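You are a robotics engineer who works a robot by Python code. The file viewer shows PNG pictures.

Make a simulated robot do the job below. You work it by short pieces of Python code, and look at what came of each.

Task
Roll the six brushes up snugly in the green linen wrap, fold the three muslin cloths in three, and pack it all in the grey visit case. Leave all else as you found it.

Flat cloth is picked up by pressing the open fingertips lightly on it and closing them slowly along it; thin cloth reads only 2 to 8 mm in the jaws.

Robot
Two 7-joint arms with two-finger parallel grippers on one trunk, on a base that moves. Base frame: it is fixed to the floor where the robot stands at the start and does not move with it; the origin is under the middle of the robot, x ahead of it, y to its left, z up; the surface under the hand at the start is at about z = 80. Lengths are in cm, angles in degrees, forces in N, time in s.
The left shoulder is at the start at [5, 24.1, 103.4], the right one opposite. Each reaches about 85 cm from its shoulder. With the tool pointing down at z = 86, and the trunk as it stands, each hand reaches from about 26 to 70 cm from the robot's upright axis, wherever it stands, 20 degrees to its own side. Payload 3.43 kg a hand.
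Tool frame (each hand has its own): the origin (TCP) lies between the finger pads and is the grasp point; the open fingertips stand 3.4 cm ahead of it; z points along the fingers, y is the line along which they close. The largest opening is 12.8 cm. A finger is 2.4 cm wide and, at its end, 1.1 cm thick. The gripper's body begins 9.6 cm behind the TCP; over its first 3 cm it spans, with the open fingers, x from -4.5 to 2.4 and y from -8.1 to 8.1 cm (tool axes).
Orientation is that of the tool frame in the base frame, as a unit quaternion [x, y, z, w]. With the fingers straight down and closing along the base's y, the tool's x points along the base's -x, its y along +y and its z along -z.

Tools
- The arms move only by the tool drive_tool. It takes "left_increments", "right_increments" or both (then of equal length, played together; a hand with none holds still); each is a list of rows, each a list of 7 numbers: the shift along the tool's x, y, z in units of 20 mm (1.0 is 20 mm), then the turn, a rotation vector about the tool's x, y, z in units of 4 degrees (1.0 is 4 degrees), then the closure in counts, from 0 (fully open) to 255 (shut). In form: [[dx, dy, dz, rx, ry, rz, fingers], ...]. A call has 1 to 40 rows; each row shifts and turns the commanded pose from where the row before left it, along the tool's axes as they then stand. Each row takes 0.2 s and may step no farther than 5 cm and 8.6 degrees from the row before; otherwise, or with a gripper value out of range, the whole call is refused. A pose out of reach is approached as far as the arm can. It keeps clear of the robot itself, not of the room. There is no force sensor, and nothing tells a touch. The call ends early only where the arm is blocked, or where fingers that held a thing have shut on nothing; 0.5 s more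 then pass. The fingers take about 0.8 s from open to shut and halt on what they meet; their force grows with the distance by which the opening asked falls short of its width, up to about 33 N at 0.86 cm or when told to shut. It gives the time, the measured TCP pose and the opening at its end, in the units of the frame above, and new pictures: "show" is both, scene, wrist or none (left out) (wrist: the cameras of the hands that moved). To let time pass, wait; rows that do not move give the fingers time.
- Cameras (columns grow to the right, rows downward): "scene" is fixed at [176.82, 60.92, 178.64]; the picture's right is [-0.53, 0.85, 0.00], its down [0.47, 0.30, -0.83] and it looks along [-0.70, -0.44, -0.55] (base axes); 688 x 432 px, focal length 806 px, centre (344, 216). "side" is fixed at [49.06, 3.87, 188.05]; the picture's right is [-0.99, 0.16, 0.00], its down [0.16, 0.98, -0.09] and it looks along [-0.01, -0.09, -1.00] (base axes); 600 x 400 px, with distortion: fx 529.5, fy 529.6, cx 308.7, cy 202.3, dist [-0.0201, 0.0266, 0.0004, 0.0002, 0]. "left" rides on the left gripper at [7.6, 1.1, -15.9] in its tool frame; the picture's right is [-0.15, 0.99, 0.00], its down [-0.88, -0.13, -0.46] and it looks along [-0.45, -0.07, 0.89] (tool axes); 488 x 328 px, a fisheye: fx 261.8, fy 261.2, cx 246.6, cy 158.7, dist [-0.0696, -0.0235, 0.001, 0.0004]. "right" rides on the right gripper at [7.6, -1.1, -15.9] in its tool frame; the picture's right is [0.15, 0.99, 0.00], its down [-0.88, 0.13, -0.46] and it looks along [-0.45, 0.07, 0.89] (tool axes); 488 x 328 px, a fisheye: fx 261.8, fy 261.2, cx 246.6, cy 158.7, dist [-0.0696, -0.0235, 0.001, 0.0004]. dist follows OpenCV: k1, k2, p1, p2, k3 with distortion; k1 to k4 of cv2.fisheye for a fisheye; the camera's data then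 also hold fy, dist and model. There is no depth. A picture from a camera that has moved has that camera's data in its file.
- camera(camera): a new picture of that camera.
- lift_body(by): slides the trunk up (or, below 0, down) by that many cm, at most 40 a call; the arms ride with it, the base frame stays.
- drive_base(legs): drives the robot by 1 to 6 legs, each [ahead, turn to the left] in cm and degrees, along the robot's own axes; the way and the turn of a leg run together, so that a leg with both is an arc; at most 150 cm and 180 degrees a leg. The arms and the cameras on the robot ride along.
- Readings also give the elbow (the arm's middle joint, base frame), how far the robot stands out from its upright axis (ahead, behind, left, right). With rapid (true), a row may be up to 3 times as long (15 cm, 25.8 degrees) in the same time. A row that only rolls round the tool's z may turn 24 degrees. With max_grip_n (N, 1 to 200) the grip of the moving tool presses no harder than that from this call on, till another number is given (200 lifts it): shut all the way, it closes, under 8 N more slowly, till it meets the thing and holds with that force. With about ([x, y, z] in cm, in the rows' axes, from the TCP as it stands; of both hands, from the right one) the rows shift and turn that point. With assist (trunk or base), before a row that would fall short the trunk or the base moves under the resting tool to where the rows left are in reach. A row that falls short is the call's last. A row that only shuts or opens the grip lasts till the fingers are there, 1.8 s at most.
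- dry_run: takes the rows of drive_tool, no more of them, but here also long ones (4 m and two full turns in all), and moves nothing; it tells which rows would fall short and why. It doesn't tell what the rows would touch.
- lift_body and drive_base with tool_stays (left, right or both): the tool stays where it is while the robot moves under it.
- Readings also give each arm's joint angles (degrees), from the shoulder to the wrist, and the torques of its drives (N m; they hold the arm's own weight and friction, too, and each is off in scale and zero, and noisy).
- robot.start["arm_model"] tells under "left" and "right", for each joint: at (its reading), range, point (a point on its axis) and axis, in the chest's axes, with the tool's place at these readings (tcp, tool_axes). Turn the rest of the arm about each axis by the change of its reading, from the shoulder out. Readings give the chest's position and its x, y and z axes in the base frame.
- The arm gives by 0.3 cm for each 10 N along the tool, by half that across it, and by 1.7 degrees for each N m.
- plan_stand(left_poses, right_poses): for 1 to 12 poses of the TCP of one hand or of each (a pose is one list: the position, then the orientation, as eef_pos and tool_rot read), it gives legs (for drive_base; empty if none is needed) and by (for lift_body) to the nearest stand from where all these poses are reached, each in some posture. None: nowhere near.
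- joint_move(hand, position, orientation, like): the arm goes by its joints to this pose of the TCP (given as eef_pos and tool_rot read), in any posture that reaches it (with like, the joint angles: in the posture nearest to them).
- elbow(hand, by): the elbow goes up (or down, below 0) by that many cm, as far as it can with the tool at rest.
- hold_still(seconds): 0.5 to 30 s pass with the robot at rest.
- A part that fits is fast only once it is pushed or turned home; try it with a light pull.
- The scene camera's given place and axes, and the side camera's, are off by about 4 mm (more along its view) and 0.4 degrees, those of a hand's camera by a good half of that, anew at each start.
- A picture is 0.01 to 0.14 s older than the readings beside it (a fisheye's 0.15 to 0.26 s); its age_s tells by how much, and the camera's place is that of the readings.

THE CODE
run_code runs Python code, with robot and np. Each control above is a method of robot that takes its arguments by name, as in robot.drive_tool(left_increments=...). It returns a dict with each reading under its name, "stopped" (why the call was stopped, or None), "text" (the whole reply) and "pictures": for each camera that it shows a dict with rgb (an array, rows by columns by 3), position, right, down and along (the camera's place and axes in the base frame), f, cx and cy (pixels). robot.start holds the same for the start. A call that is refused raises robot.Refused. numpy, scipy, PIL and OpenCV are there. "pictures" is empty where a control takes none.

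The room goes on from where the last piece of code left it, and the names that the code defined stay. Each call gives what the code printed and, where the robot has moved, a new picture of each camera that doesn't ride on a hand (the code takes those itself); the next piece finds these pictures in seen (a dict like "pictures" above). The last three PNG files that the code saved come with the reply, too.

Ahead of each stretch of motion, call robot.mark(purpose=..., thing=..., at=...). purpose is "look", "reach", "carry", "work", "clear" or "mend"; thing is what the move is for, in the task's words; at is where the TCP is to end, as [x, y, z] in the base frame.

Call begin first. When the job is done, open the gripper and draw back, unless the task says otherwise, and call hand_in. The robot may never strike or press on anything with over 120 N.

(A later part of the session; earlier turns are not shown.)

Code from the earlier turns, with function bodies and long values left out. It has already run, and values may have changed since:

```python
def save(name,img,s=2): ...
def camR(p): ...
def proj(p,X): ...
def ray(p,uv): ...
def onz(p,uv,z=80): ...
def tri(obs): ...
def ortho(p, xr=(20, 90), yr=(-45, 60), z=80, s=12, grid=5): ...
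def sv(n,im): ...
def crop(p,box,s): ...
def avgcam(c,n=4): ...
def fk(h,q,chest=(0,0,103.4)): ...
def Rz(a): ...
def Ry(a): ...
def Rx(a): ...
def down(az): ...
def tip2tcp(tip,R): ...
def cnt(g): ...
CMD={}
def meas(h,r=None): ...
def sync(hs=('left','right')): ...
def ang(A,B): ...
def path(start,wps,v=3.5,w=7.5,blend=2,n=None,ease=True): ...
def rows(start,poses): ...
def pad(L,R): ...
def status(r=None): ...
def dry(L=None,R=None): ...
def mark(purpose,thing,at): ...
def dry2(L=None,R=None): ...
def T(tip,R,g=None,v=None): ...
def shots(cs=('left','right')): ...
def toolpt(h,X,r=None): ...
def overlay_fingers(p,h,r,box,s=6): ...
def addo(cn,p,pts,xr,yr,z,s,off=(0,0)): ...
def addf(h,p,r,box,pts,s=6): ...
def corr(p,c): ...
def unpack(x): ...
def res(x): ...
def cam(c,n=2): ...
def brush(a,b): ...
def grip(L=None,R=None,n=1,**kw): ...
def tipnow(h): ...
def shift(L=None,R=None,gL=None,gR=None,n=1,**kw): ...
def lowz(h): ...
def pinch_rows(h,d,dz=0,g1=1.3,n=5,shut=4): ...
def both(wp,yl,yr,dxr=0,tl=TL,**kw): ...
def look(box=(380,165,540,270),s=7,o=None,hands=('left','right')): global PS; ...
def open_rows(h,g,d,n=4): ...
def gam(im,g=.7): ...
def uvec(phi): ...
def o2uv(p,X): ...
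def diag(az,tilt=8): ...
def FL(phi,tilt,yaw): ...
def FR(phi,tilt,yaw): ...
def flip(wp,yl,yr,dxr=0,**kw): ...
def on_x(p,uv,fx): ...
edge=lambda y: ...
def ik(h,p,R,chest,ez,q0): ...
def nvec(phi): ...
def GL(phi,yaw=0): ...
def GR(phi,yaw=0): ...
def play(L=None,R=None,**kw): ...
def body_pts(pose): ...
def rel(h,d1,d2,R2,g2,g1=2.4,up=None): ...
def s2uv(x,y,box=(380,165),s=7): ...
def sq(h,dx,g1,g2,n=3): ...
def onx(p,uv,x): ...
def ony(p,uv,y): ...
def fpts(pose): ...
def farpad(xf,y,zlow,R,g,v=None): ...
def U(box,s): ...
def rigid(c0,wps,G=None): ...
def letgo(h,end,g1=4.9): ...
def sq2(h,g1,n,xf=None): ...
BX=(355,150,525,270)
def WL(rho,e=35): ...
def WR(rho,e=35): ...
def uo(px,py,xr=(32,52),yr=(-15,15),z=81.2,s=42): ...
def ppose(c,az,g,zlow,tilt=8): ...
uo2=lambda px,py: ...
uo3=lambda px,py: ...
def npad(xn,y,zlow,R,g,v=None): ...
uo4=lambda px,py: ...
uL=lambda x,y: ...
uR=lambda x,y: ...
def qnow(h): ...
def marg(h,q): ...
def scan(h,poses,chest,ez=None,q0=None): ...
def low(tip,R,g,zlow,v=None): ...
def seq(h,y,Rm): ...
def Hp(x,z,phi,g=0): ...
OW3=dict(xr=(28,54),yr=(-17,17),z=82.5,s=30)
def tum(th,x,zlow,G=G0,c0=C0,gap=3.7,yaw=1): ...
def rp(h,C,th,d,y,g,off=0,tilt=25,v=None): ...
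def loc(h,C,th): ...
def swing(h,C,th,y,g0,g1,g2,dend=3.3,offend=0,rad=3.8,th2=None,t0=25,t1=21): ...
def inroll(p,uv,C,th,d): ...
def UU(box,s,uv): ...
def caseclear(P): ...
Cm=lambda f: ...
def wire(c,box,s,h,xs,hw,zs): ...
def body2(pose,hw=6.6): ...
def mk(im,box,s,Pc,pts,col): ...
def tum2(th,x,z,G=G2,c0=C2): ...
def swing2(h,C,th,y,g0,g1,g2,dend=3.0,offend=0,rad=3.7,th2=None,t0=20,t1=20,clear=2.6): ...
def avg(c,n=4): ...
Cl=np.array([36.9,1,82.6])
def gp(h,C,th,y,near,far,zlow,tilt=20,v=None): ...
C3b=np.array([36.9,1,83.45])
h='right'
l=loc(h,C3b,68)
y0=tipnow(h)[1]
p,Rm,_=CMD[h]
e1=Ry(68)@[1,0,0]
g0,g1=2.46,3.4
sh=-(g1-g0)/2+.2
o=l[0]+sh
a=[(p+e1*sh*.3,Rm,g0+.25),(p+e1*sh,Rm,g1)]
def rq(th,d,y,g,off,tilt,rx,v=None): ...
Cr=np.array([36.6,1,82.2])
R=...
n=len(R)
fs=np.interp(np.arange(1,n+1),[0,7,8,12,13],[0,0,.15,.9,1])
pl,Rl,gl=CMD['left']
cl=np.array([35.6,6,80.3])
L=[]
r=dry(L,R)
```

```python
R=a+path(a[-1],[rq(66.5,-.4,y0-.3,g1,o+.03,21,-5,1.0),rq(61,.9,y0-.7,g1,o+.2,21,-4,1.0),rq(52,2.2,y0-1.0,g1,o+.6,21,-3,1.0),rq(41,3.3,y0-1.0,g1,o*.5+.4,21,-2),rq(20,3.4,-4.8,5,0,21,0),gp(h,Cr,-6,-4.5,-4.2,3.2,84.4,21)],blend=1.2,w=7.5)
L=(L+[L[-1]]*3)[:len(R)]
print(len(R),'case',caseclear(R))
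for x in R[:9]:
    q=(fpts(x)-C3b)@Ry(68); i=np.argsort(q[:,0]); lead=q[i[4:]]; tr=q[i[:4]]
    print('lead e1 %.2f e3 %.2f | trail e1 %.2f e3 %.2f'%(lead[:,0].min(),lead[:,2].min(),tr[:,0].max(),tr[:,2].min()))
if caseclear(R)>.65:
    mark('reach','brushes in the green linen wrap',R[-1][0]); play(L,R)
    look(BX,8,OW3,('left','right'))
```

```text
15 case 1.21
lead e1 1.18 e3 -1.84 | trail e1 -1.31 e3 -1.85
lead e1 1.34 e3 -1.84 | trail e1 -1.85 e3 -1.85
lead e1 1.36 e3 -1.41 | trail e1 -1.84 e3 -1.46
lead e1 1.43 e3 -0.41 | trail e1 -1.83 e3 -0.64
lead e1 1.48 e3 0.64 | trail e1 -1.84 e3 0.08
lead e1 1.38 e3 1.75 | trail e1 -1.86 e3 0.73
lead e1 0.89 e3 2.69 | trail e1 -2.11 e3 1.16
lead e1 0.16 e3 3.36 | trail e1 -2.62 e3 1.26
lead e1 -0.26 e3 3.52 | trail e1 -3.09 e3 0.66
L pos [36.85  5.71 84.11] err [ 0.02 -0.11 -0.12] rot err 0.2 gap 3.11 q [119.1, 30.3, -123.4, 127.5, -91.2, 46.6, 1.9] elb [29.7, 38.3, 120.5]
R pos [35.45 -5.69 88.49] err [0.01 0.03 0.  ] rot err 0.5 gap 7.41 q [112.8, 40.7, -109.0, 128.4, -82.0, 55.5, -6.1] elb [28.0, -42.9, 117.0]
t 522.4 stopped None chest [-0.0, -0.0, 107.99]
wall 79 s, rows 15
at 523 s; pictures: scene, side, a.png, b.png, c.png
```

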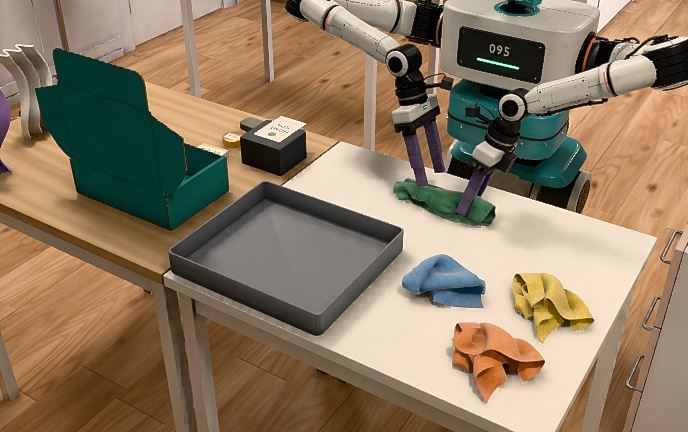

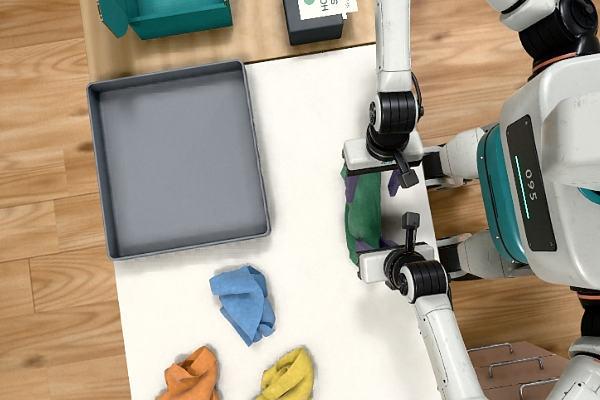

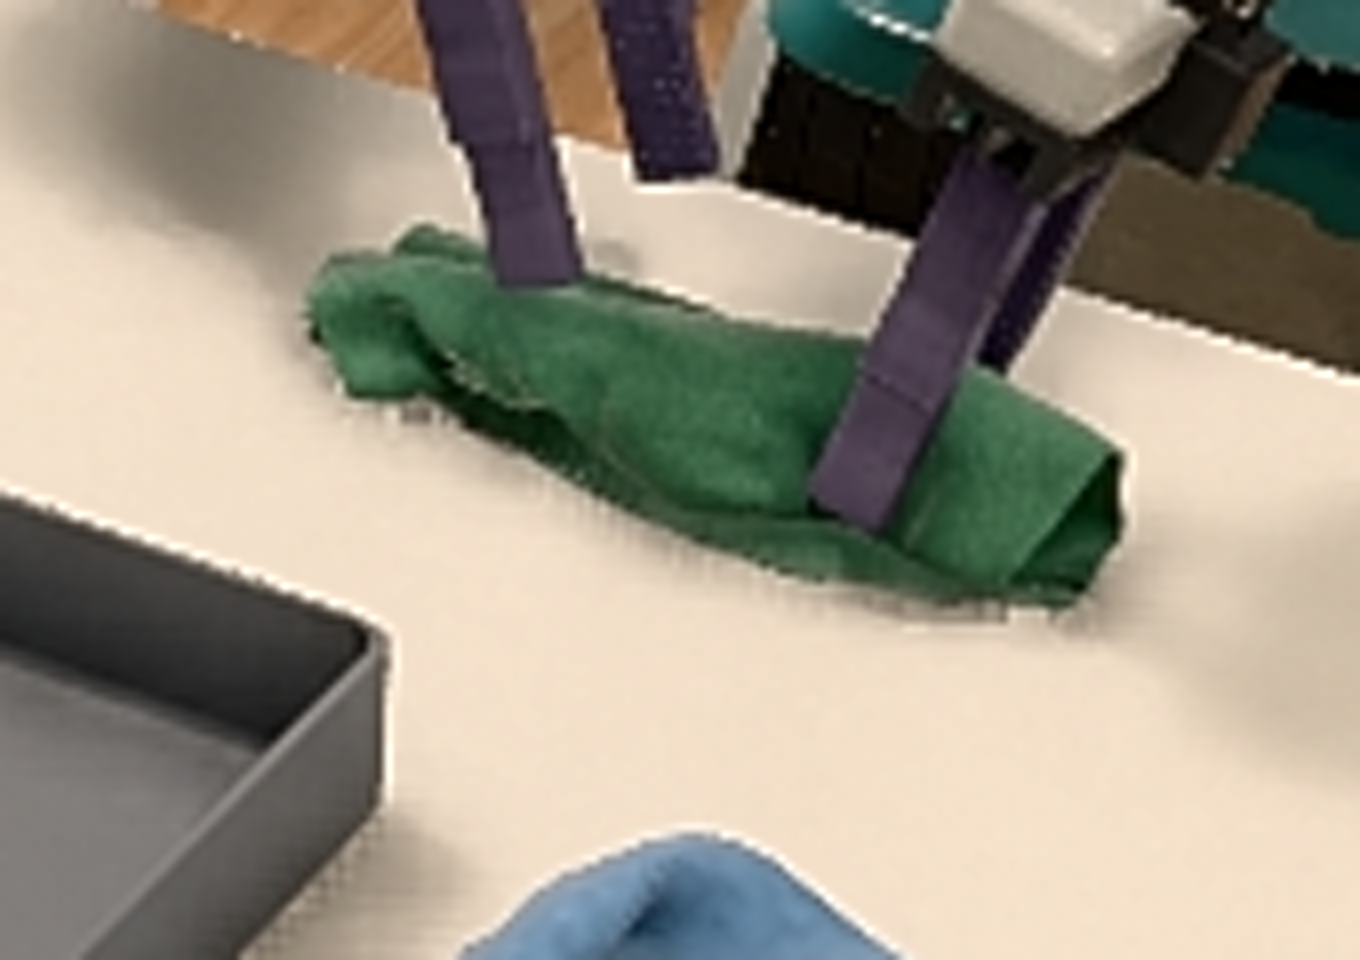

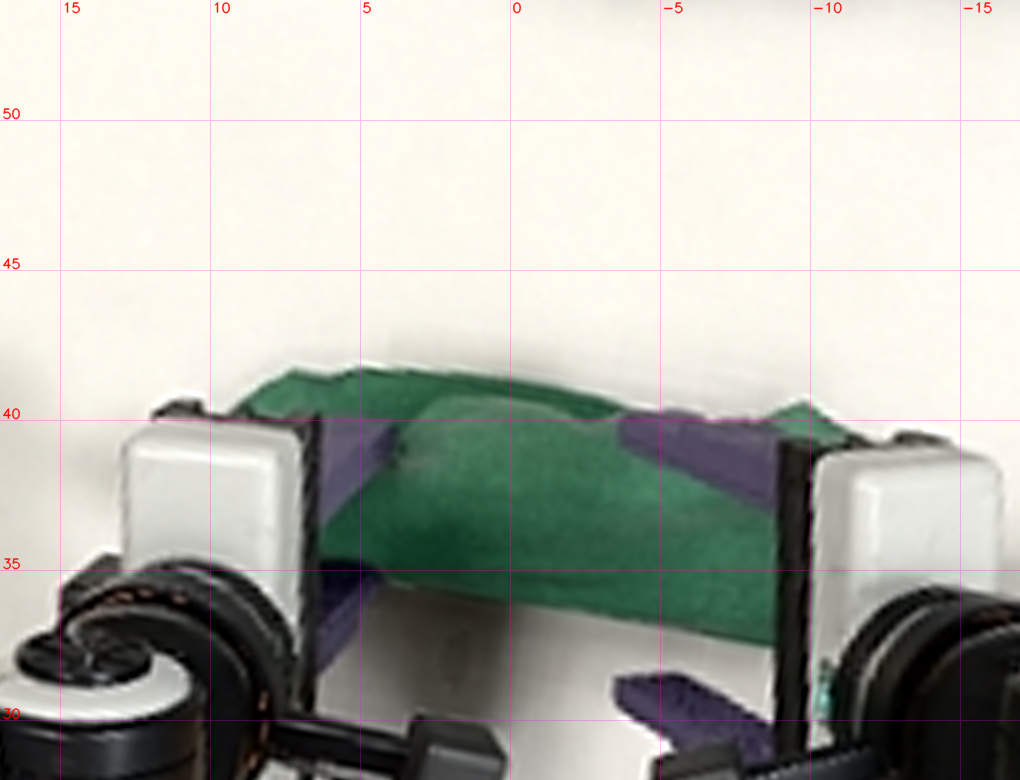

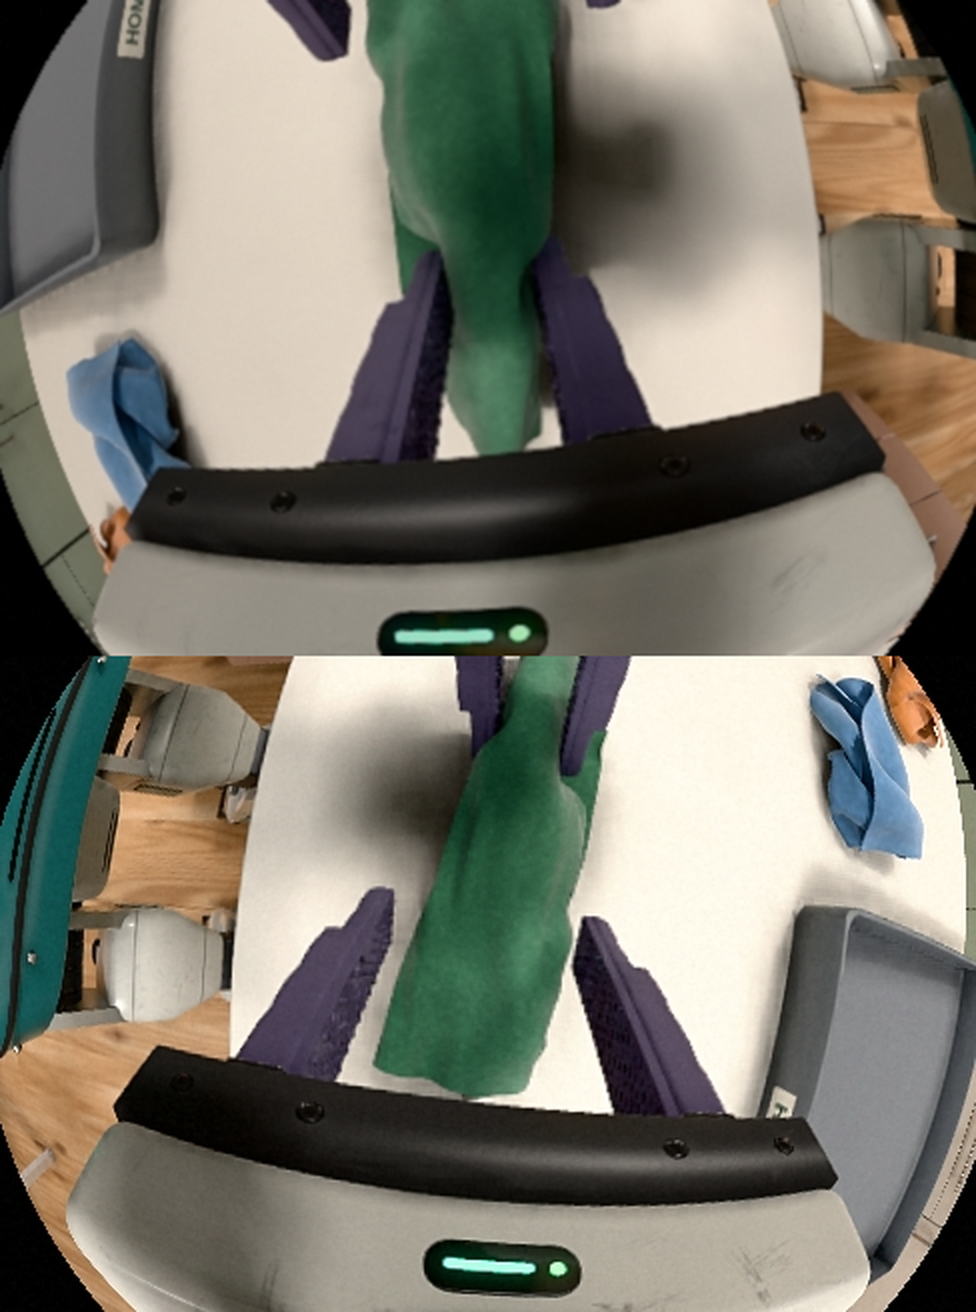

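```python
Cg=np.array([37.1,1,81.6])
print(np.round((fpts((*meas('left'),3.11))-Cg)@Ry(-7),2)[:,[0,2]].tolist())
R=path(CMD['right'],[gp('right',Cg,-6,-4.0,-4.5,3.9,82.8,25),gp('right',Cg,-6,-4.0,-4.5,3.9,80.15,25,v=1.1)],blend=1.2)
n1=len(R)
R+=[gp('right',Cg,-6,-4.0,a_,b_,80.15,25) for a_,b_ in ((-4.1,3.5),(-3.65,3.15),(-3.2,2.8),(-2.8,2.5),(-2.45,2.25),(-2.15,2.05),(-1.95,1.9),(-1.95,1.9))]
L=path(CMD['left'],[gp('left',Cg,-7,4.9,-1.85,1.95,80.2,22)],n=n1,blend=1)
r=dry(L,R)
if 'every row' in r['text']:
    mark('mend','brushes in the green linen wrap',R[-1][0]); play(L,R)
    look(BX,8,OW3,('left','right'))
```

```text
[[-1.37, -0.53], [-2.47, -0.59], [1.73, -0.36], [2.83, -0.3], [-1.29, -1.15], [-2.39, -1.21], [1.81, -0.98], [2.91, -0.92]]
13 rows; every row is in reach
L pos [36.92  6.06 83.96] err [ 0.08 -0.11 -0.18] rot err 0.3 gap 3.61 q [116.1, 37.1, -123.3, 127.1, -87.9, 42.3, -5.8] elb [28.6, 41.5, 118.3]
R pos [36.78 -5.42 84.05] err [-0.04  0.02  0.01] rot err 1.0 gap 3.84 q [104.9, 42.4, -112.0, 126.0, -88.8, 48.6, -9.6] elb [28.5, -43.6, 113.5]
t 535.6 stopped None chest [-0.0, -0.0, 107.99]
wall 155 s, rows 13
at 537 s; pictures: scene, side, a.png, b.png, c.png
```

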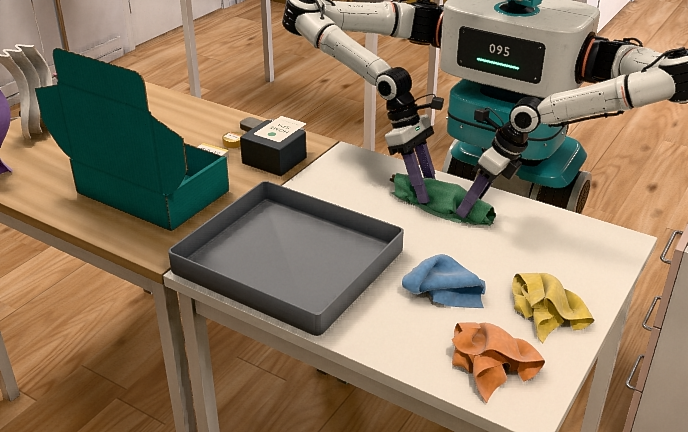

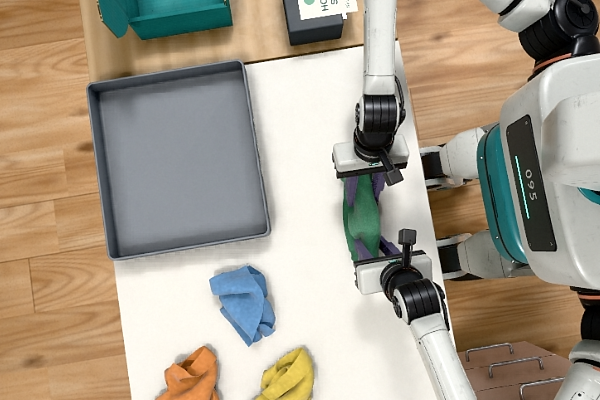

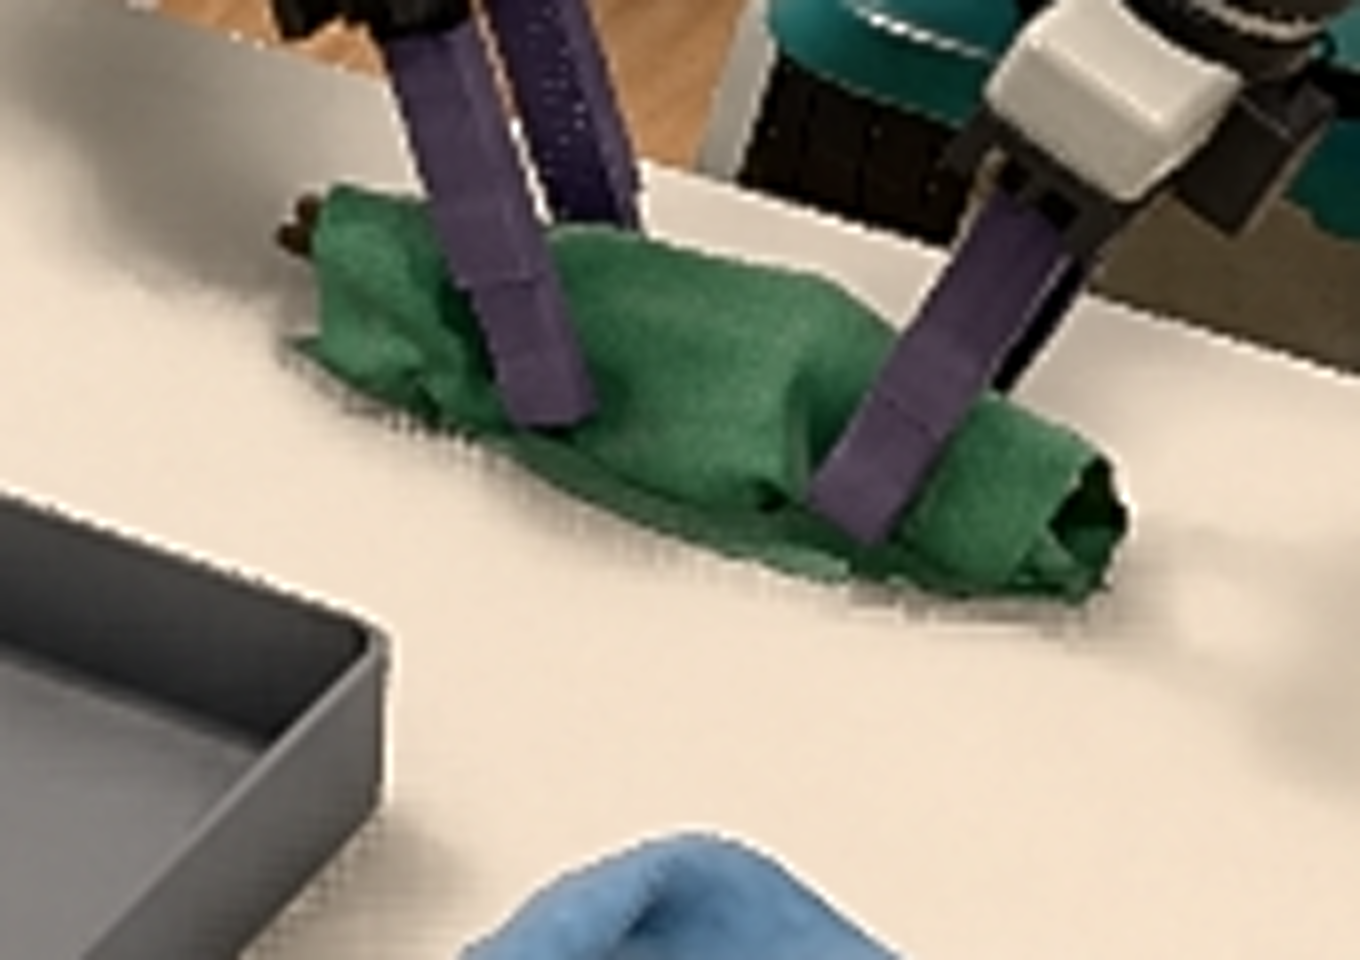

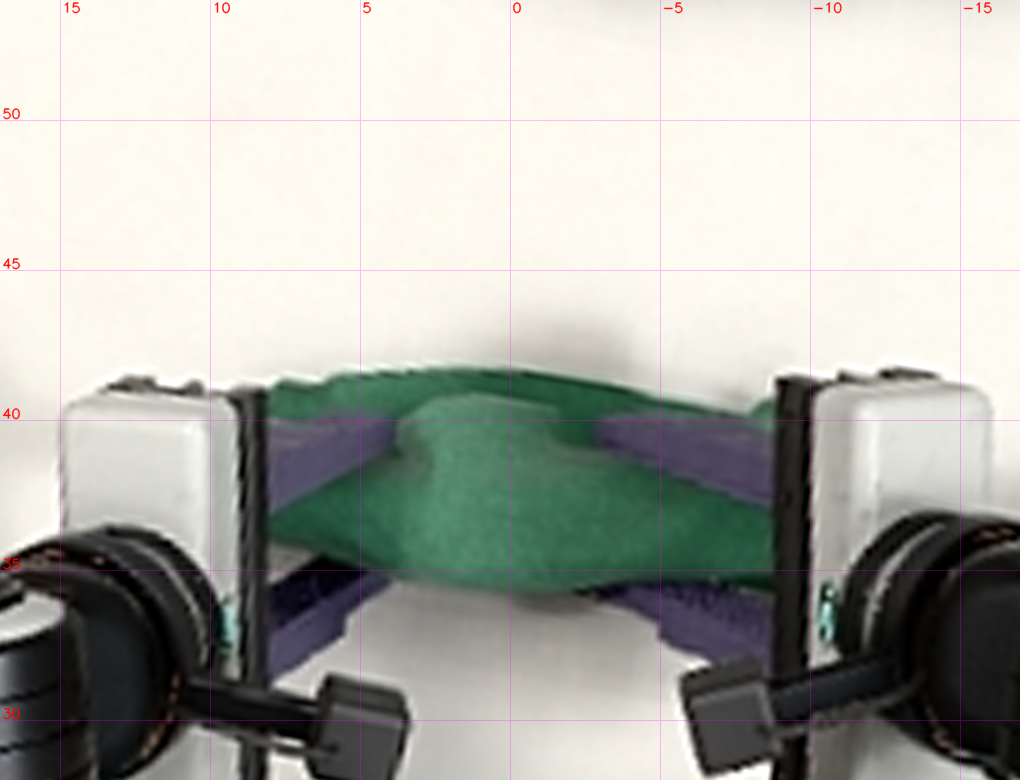

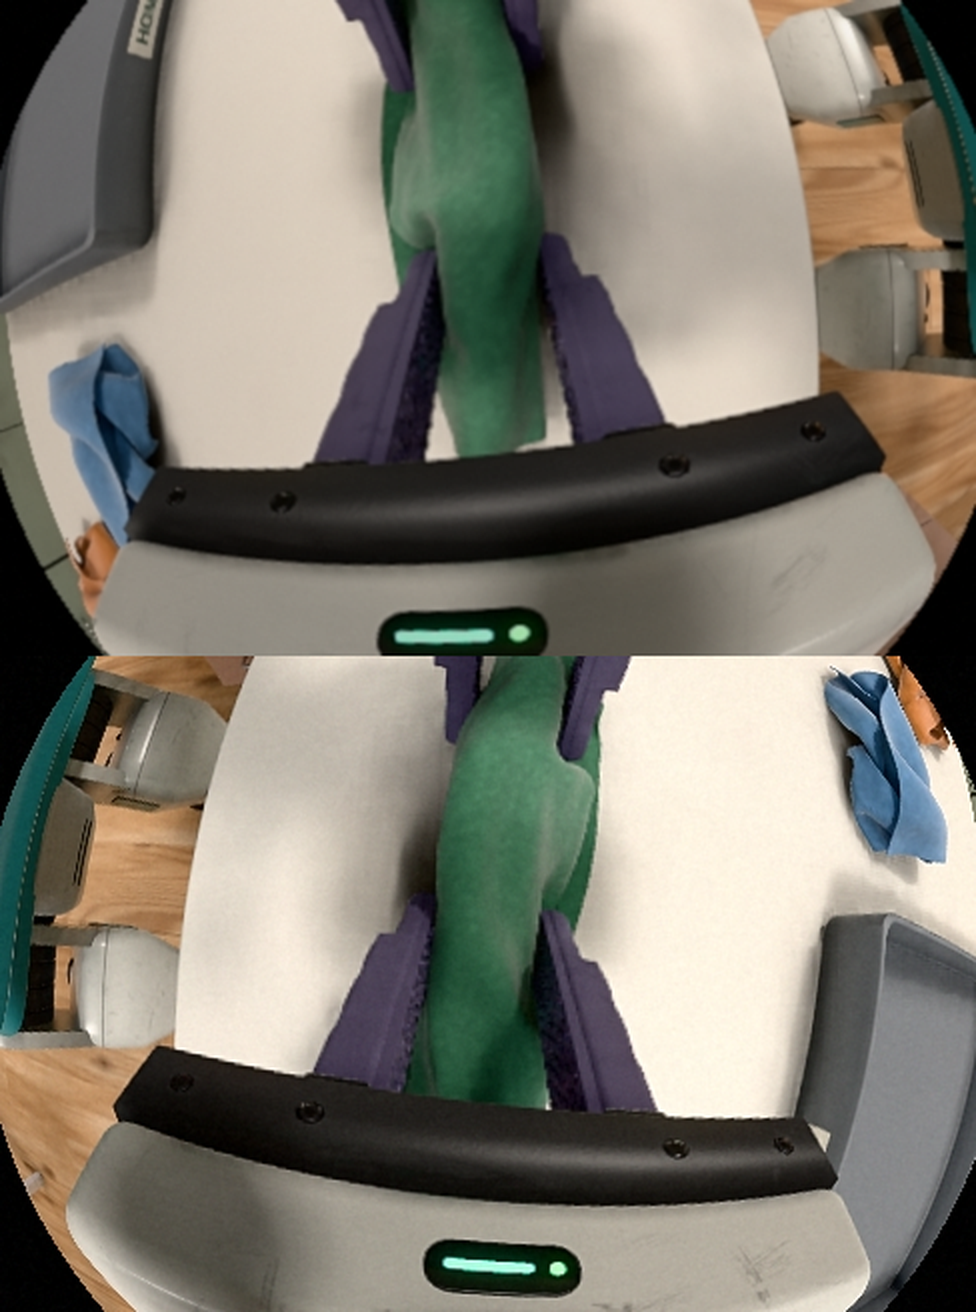

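```python
def fp(h,xf,y,zlow,th,g,tilt,v=None):
    "far finger's outer face (at its tip) at xf"
    F=FL if h=='left' else FR; Rm=F(th,tilt,0); P=low((40,y),Rm,g,zlow); q=fpts(P); lo=q[np.argsort(q[:,2])[:4]] if th>0 else q
    return (P[0]+[xf-q[:,0].max(),0,0],Rm,g)+((v,) if v else ())
p,Rm,g0=CMD['right']; t=tipnow('right')
R=path(CMD['right'],[(p+[0,-.2,.6],Rm,4.7,0.8),T(t+[-.3,-1.0,6.0],FR(-3,25,0),4.7,2.0),fp('right',42.3,-3.8,86.0,8,1.6,25,2.0),fp('right',43.3,-3.4,84,12,0,25,1.5),fp('right',43.3,-3.2,80.9,12,0,25,1.2)],blend=1.2)
R=[(a_,b_,c_ if c_>1.25 else 0) for a_,b_,c_ in R]
R+=[fp('right',x,-3.2,z,12,0,25) for x,z in((42.8,80.8),(42.1,80.75),(41.5,80.7),(41.3,80.6))]
r=dry(None,R)
if 'every row' in r['text']:
    mark('mend','green linen wrap',R[-1][0]); play(None,R)
    look(BX,8,OW3,('left','right'))
```

```text
16 rows; every row is in reach
L pos [36.89  6.05 83.97] err [ 0.05 -0.12 -0.17] rot err 0.4 gap 3.59 q [116.3, 37.1, -123.2, 127.1, -87.6, 42.5, -5.9] elb [28.5, 41.5, 118.3]
R pos [40.7  -4.6  84.27] err [-0.06  0.04 -0.07] rot err 0.4 gap 0.0 q [99.3, 35.1, -106.8, 102.1, -61.0, 60.7, -30.9] elb [31.2, -40.4, 111.6]
t 543.0 stopped None chest [-0.0, -0.0, 107.86]
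wall 54 s, rows 16
at 544 s; pictures: scene, side, a.png, b.png, c.png
```

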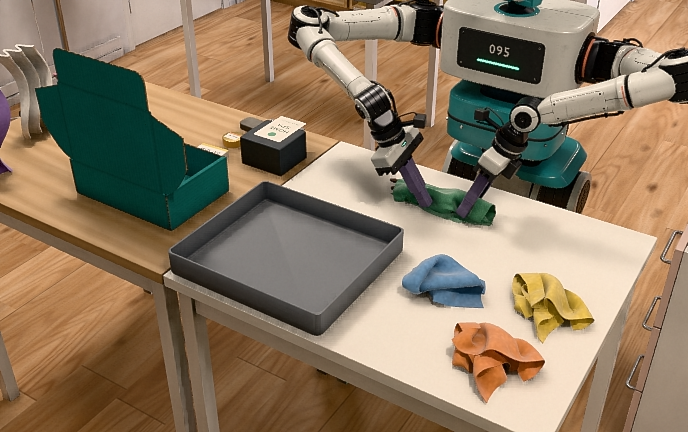

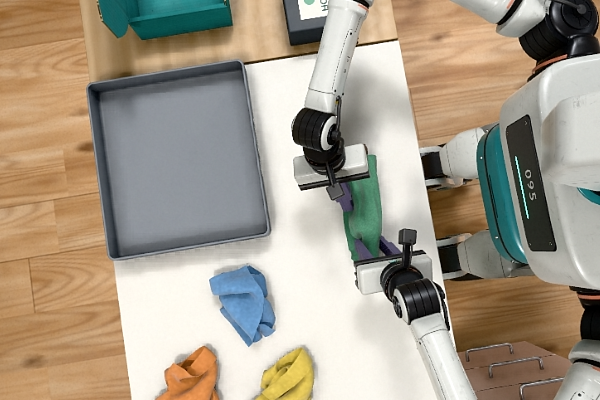

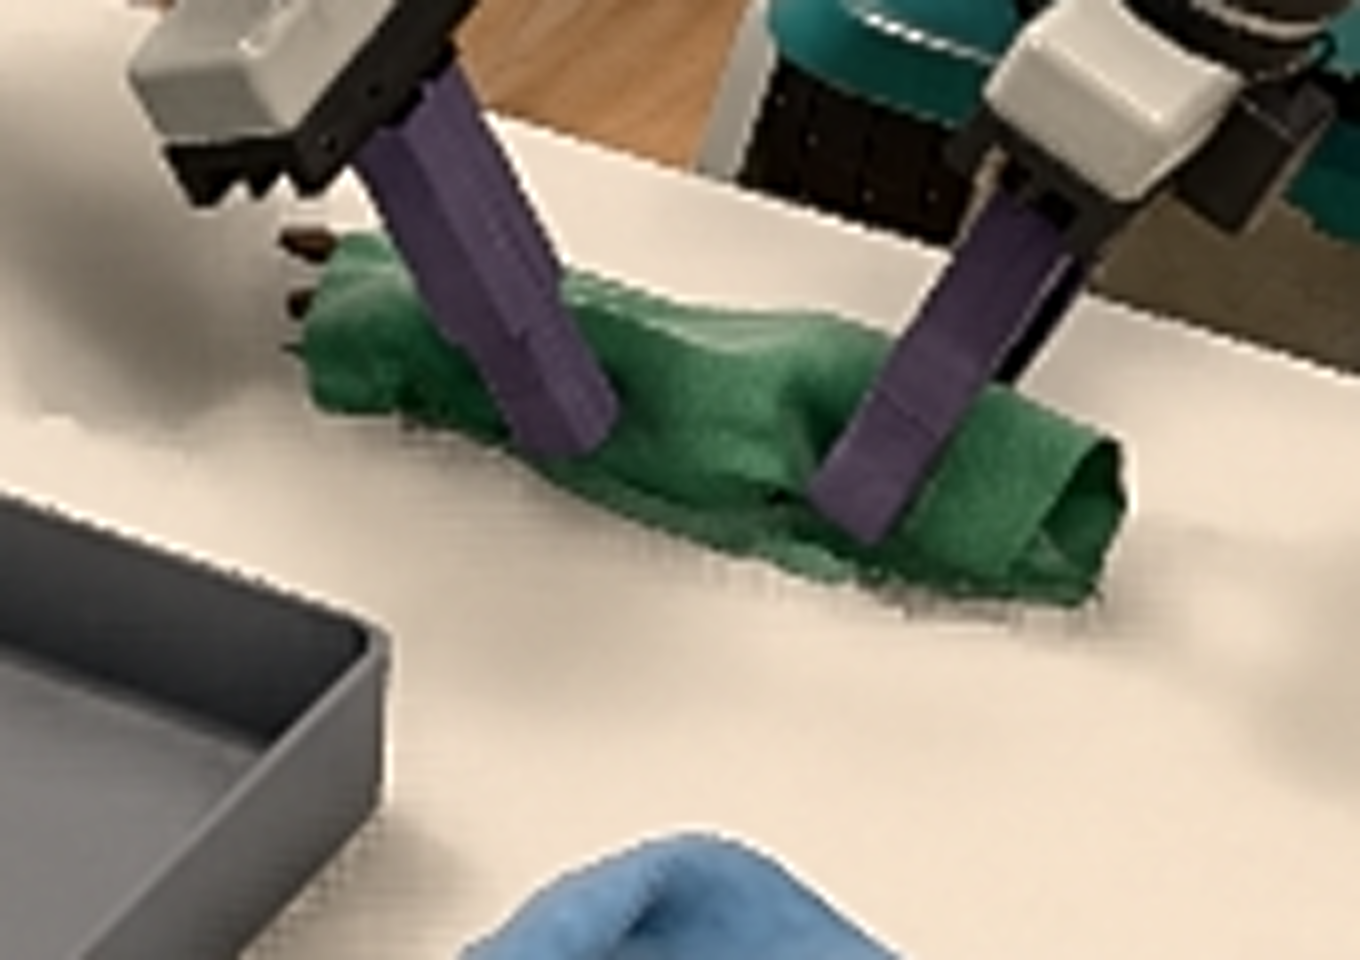

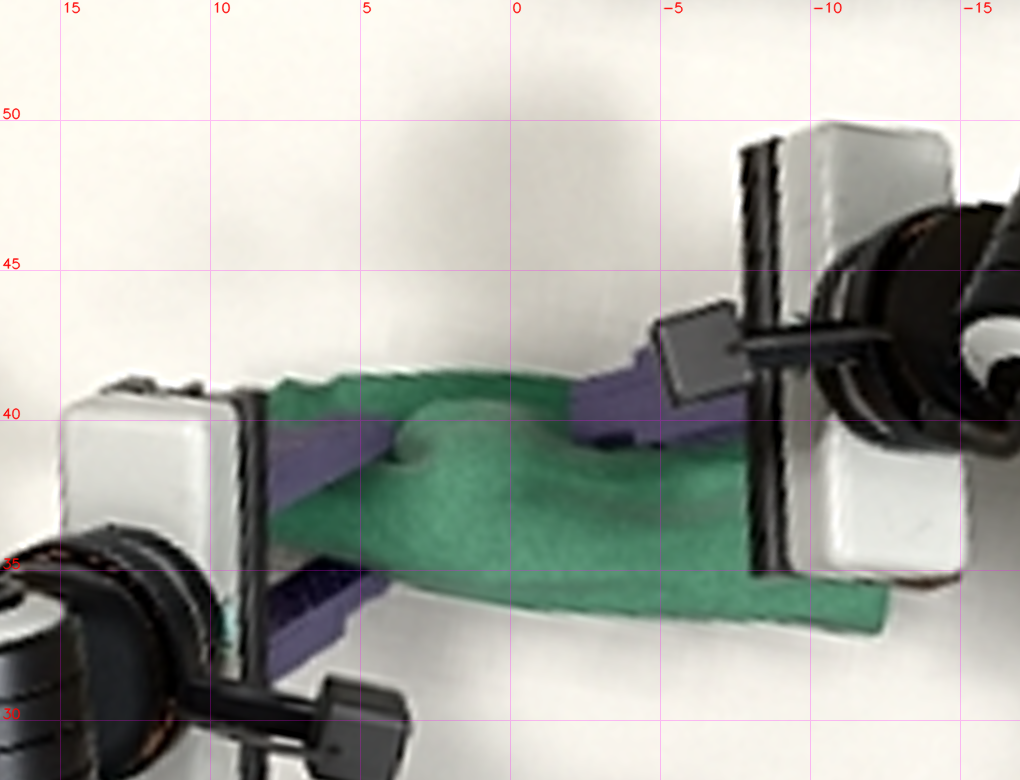

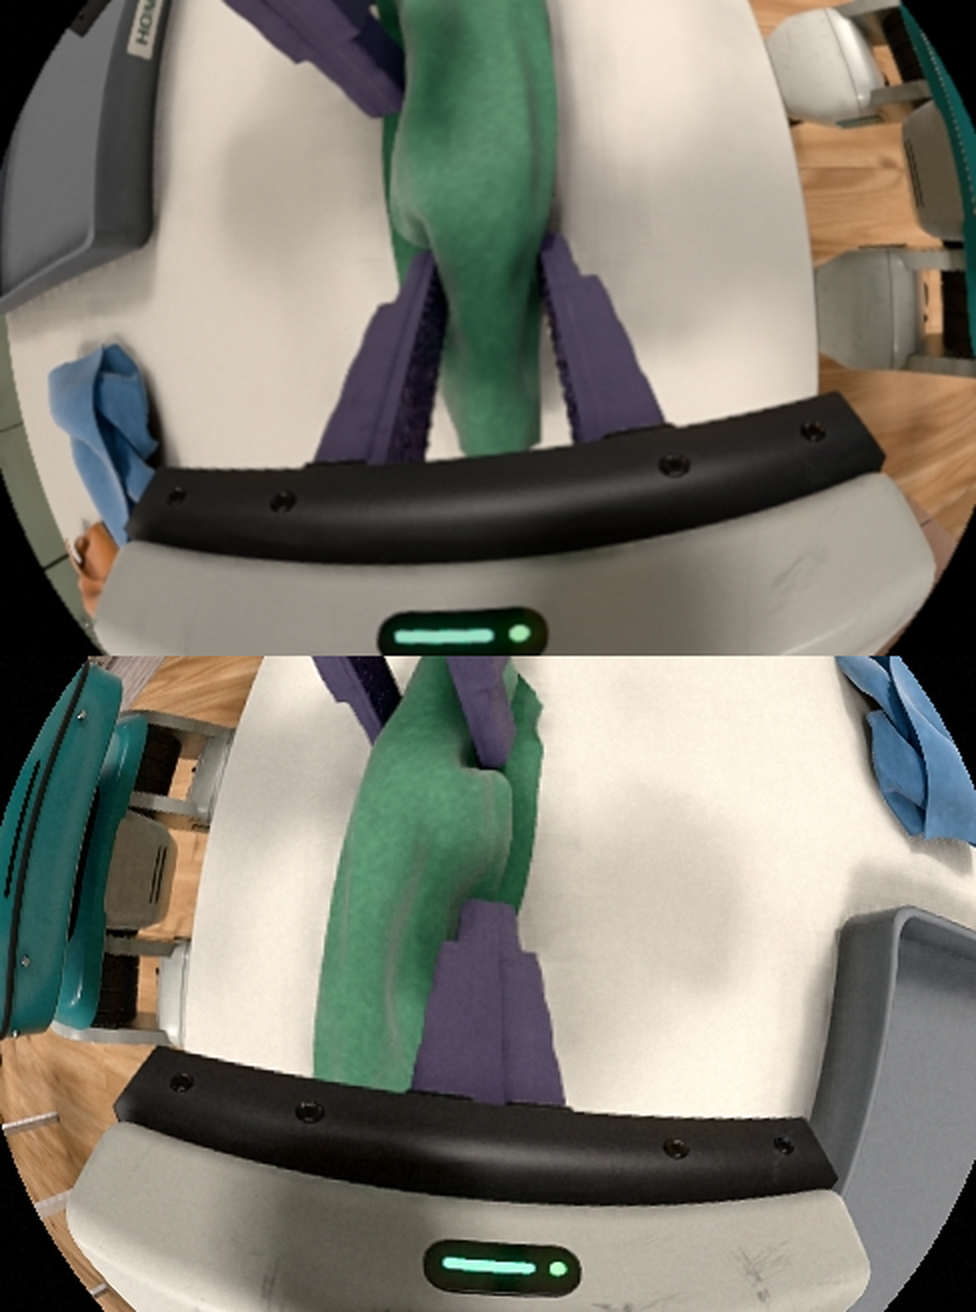

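```python
p,Rm,g0=CMD['left']; t=tipnow('left')
L=path(CMD['left'],[(p+[0,.2,.6],Rm,4.5,0.8),T(t+[-.3,1.0,6.0],FL(-3,22,0),4.5,2.0),fp('left',42.3,5.6,86.0,8,1.6,24,2.0),fp('left',43.3,5.3,84,12,0,24,1.5),fp('left',43.3,5.2,80.9,12,0,24,1.2)],blend=1.2)
L=[(a_,b_,c_ if c_>1.25 else 0) for a_,b_,c_ in L]
L+=[fp('left',x,5.2,z,12,0,24) for x,z in((42.8,80.8),(42.1,80.75),(41.4,80.7),(41.0,80.5),(41.0,79.93))]
R=[CMD['right']]*(len(L)-3)+[fp('right',x,-3.2,z,12,0,25) for x,z in((41.1,80.6),(40.85,80.5),(40.85,79.95))]
r=dry(L,R)
if 'every row' in r['text']:
    mark('mend','green linen wrap',L[-1][0]); play(L,R)
    look(BX,8,OW3,('left','right'))
```

```text
17 rows; every row is in reach
L pos [40.52  6.5  83.75] err [ 0.05 -0.08  0.08] rot err 0.3 gap 0.0 q [105.6, 35.5, -115.8, 103.3, -55.9, 56.7, -35.1] elb [30.5, 40.7, 114.2]
R pos [40.2  -4.62 83.75] err [-0.11  0.02  0.06] rot err 0.3 gap 0.0 q [98.8, 35.4, -107.2, 103.1, -61.8, 59.8, -30.4] elb [31.2, -40.5, 111.4]
t 550.6 stopped None chest [-0.05, 0.0, 107.94]
wall 51 s, rows 17
at 552 s; pictures: scene, side, a.png, b.png, c.png
```

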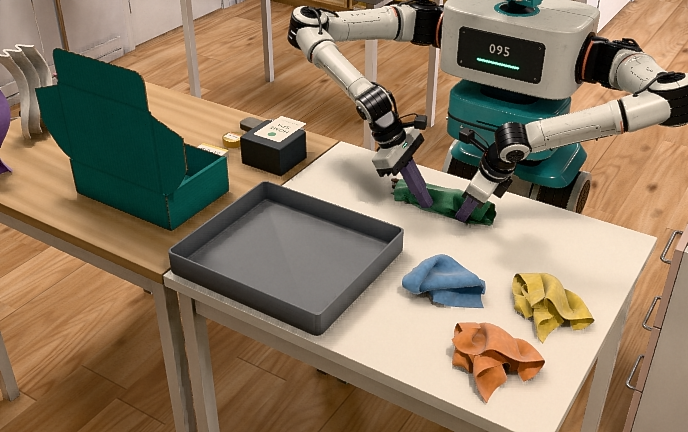

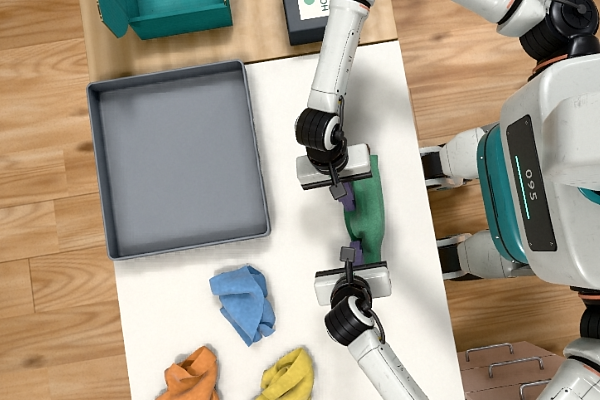

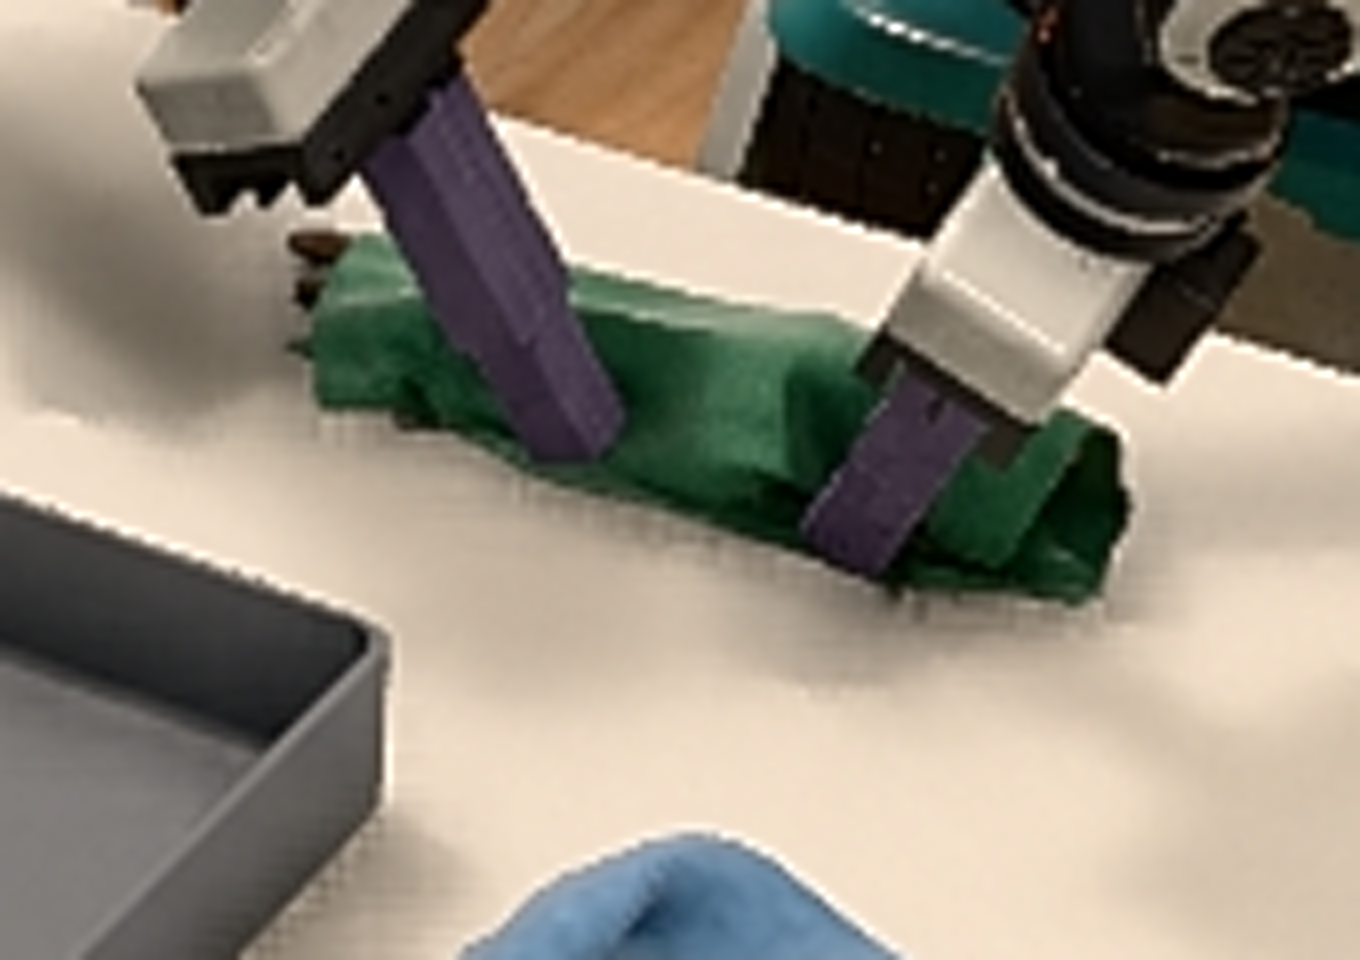

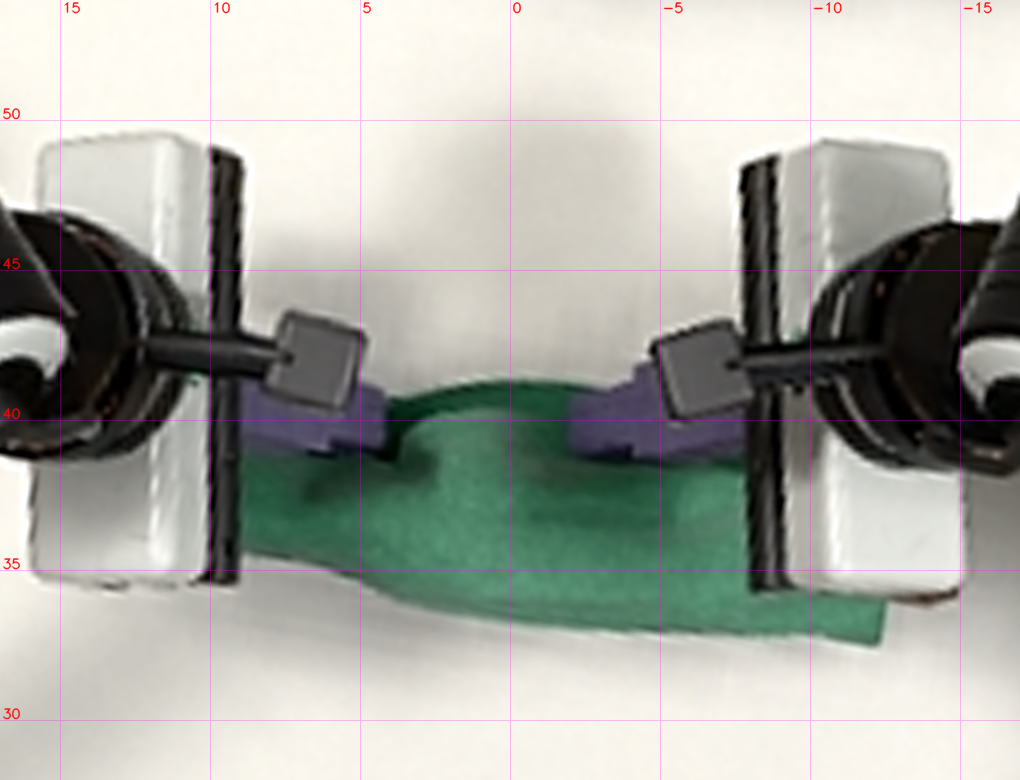

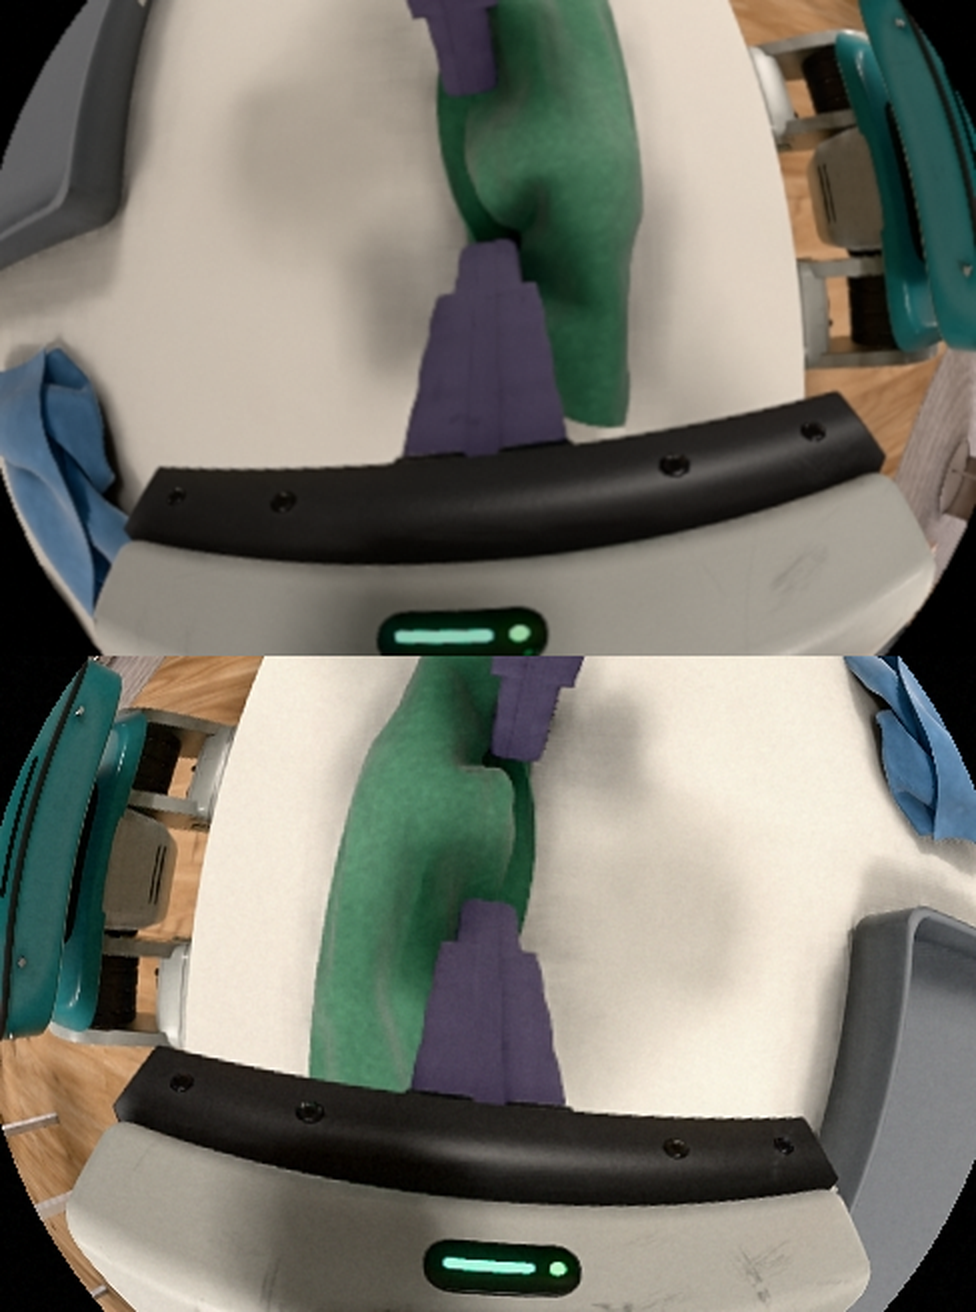

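```python
def fence(h,xn,y,g,zlow,tilt,hh=.6):
    th=np.degrees(np.arcsin(hh/(g+2.2))); return fp(h,xn+(g+2.2)*np.cos(np.radians(th)),y,zlow,th,g,tilt)
R=[fence('right',38.65,-3.2,g,79.93,25,.5+.05*g) for g in (1.3,1.7,2.1,2.5,2.5)]
L=[fp('left',41.1,5.2,80.75,12,0,24)]*len(R)
mark('mend','green linen wrap',R[-1][0]); play(L,R)
look(BX,8,OW3,('left','right'))
```

```text
L pos [40.64  6.5  84.34] err [ 0.07 -0.08 -0.15] rot err 0.3 gap 0.0 q [106.1, 35.6, -115.3, 103.1, -55.5, 57.5, -35.0] elb [30.5, 40.7, 114.4]
R pos [41.26 -4.6  83.9 ] err [-0.06  0.04  0.1 ] rot err 1.0 gap 2.46 q [99.6, 35.6, -107.4, 103.9, -64.8, 58.1, -29.8] elb [31.0, -40.6, 111.7]
t 553.0 stopped None chest [-0.04, -0.01, 107.92]
wall 19 s, rows 5
at 554 s; pictures: scene, side, a.png, b.png, c.png
```

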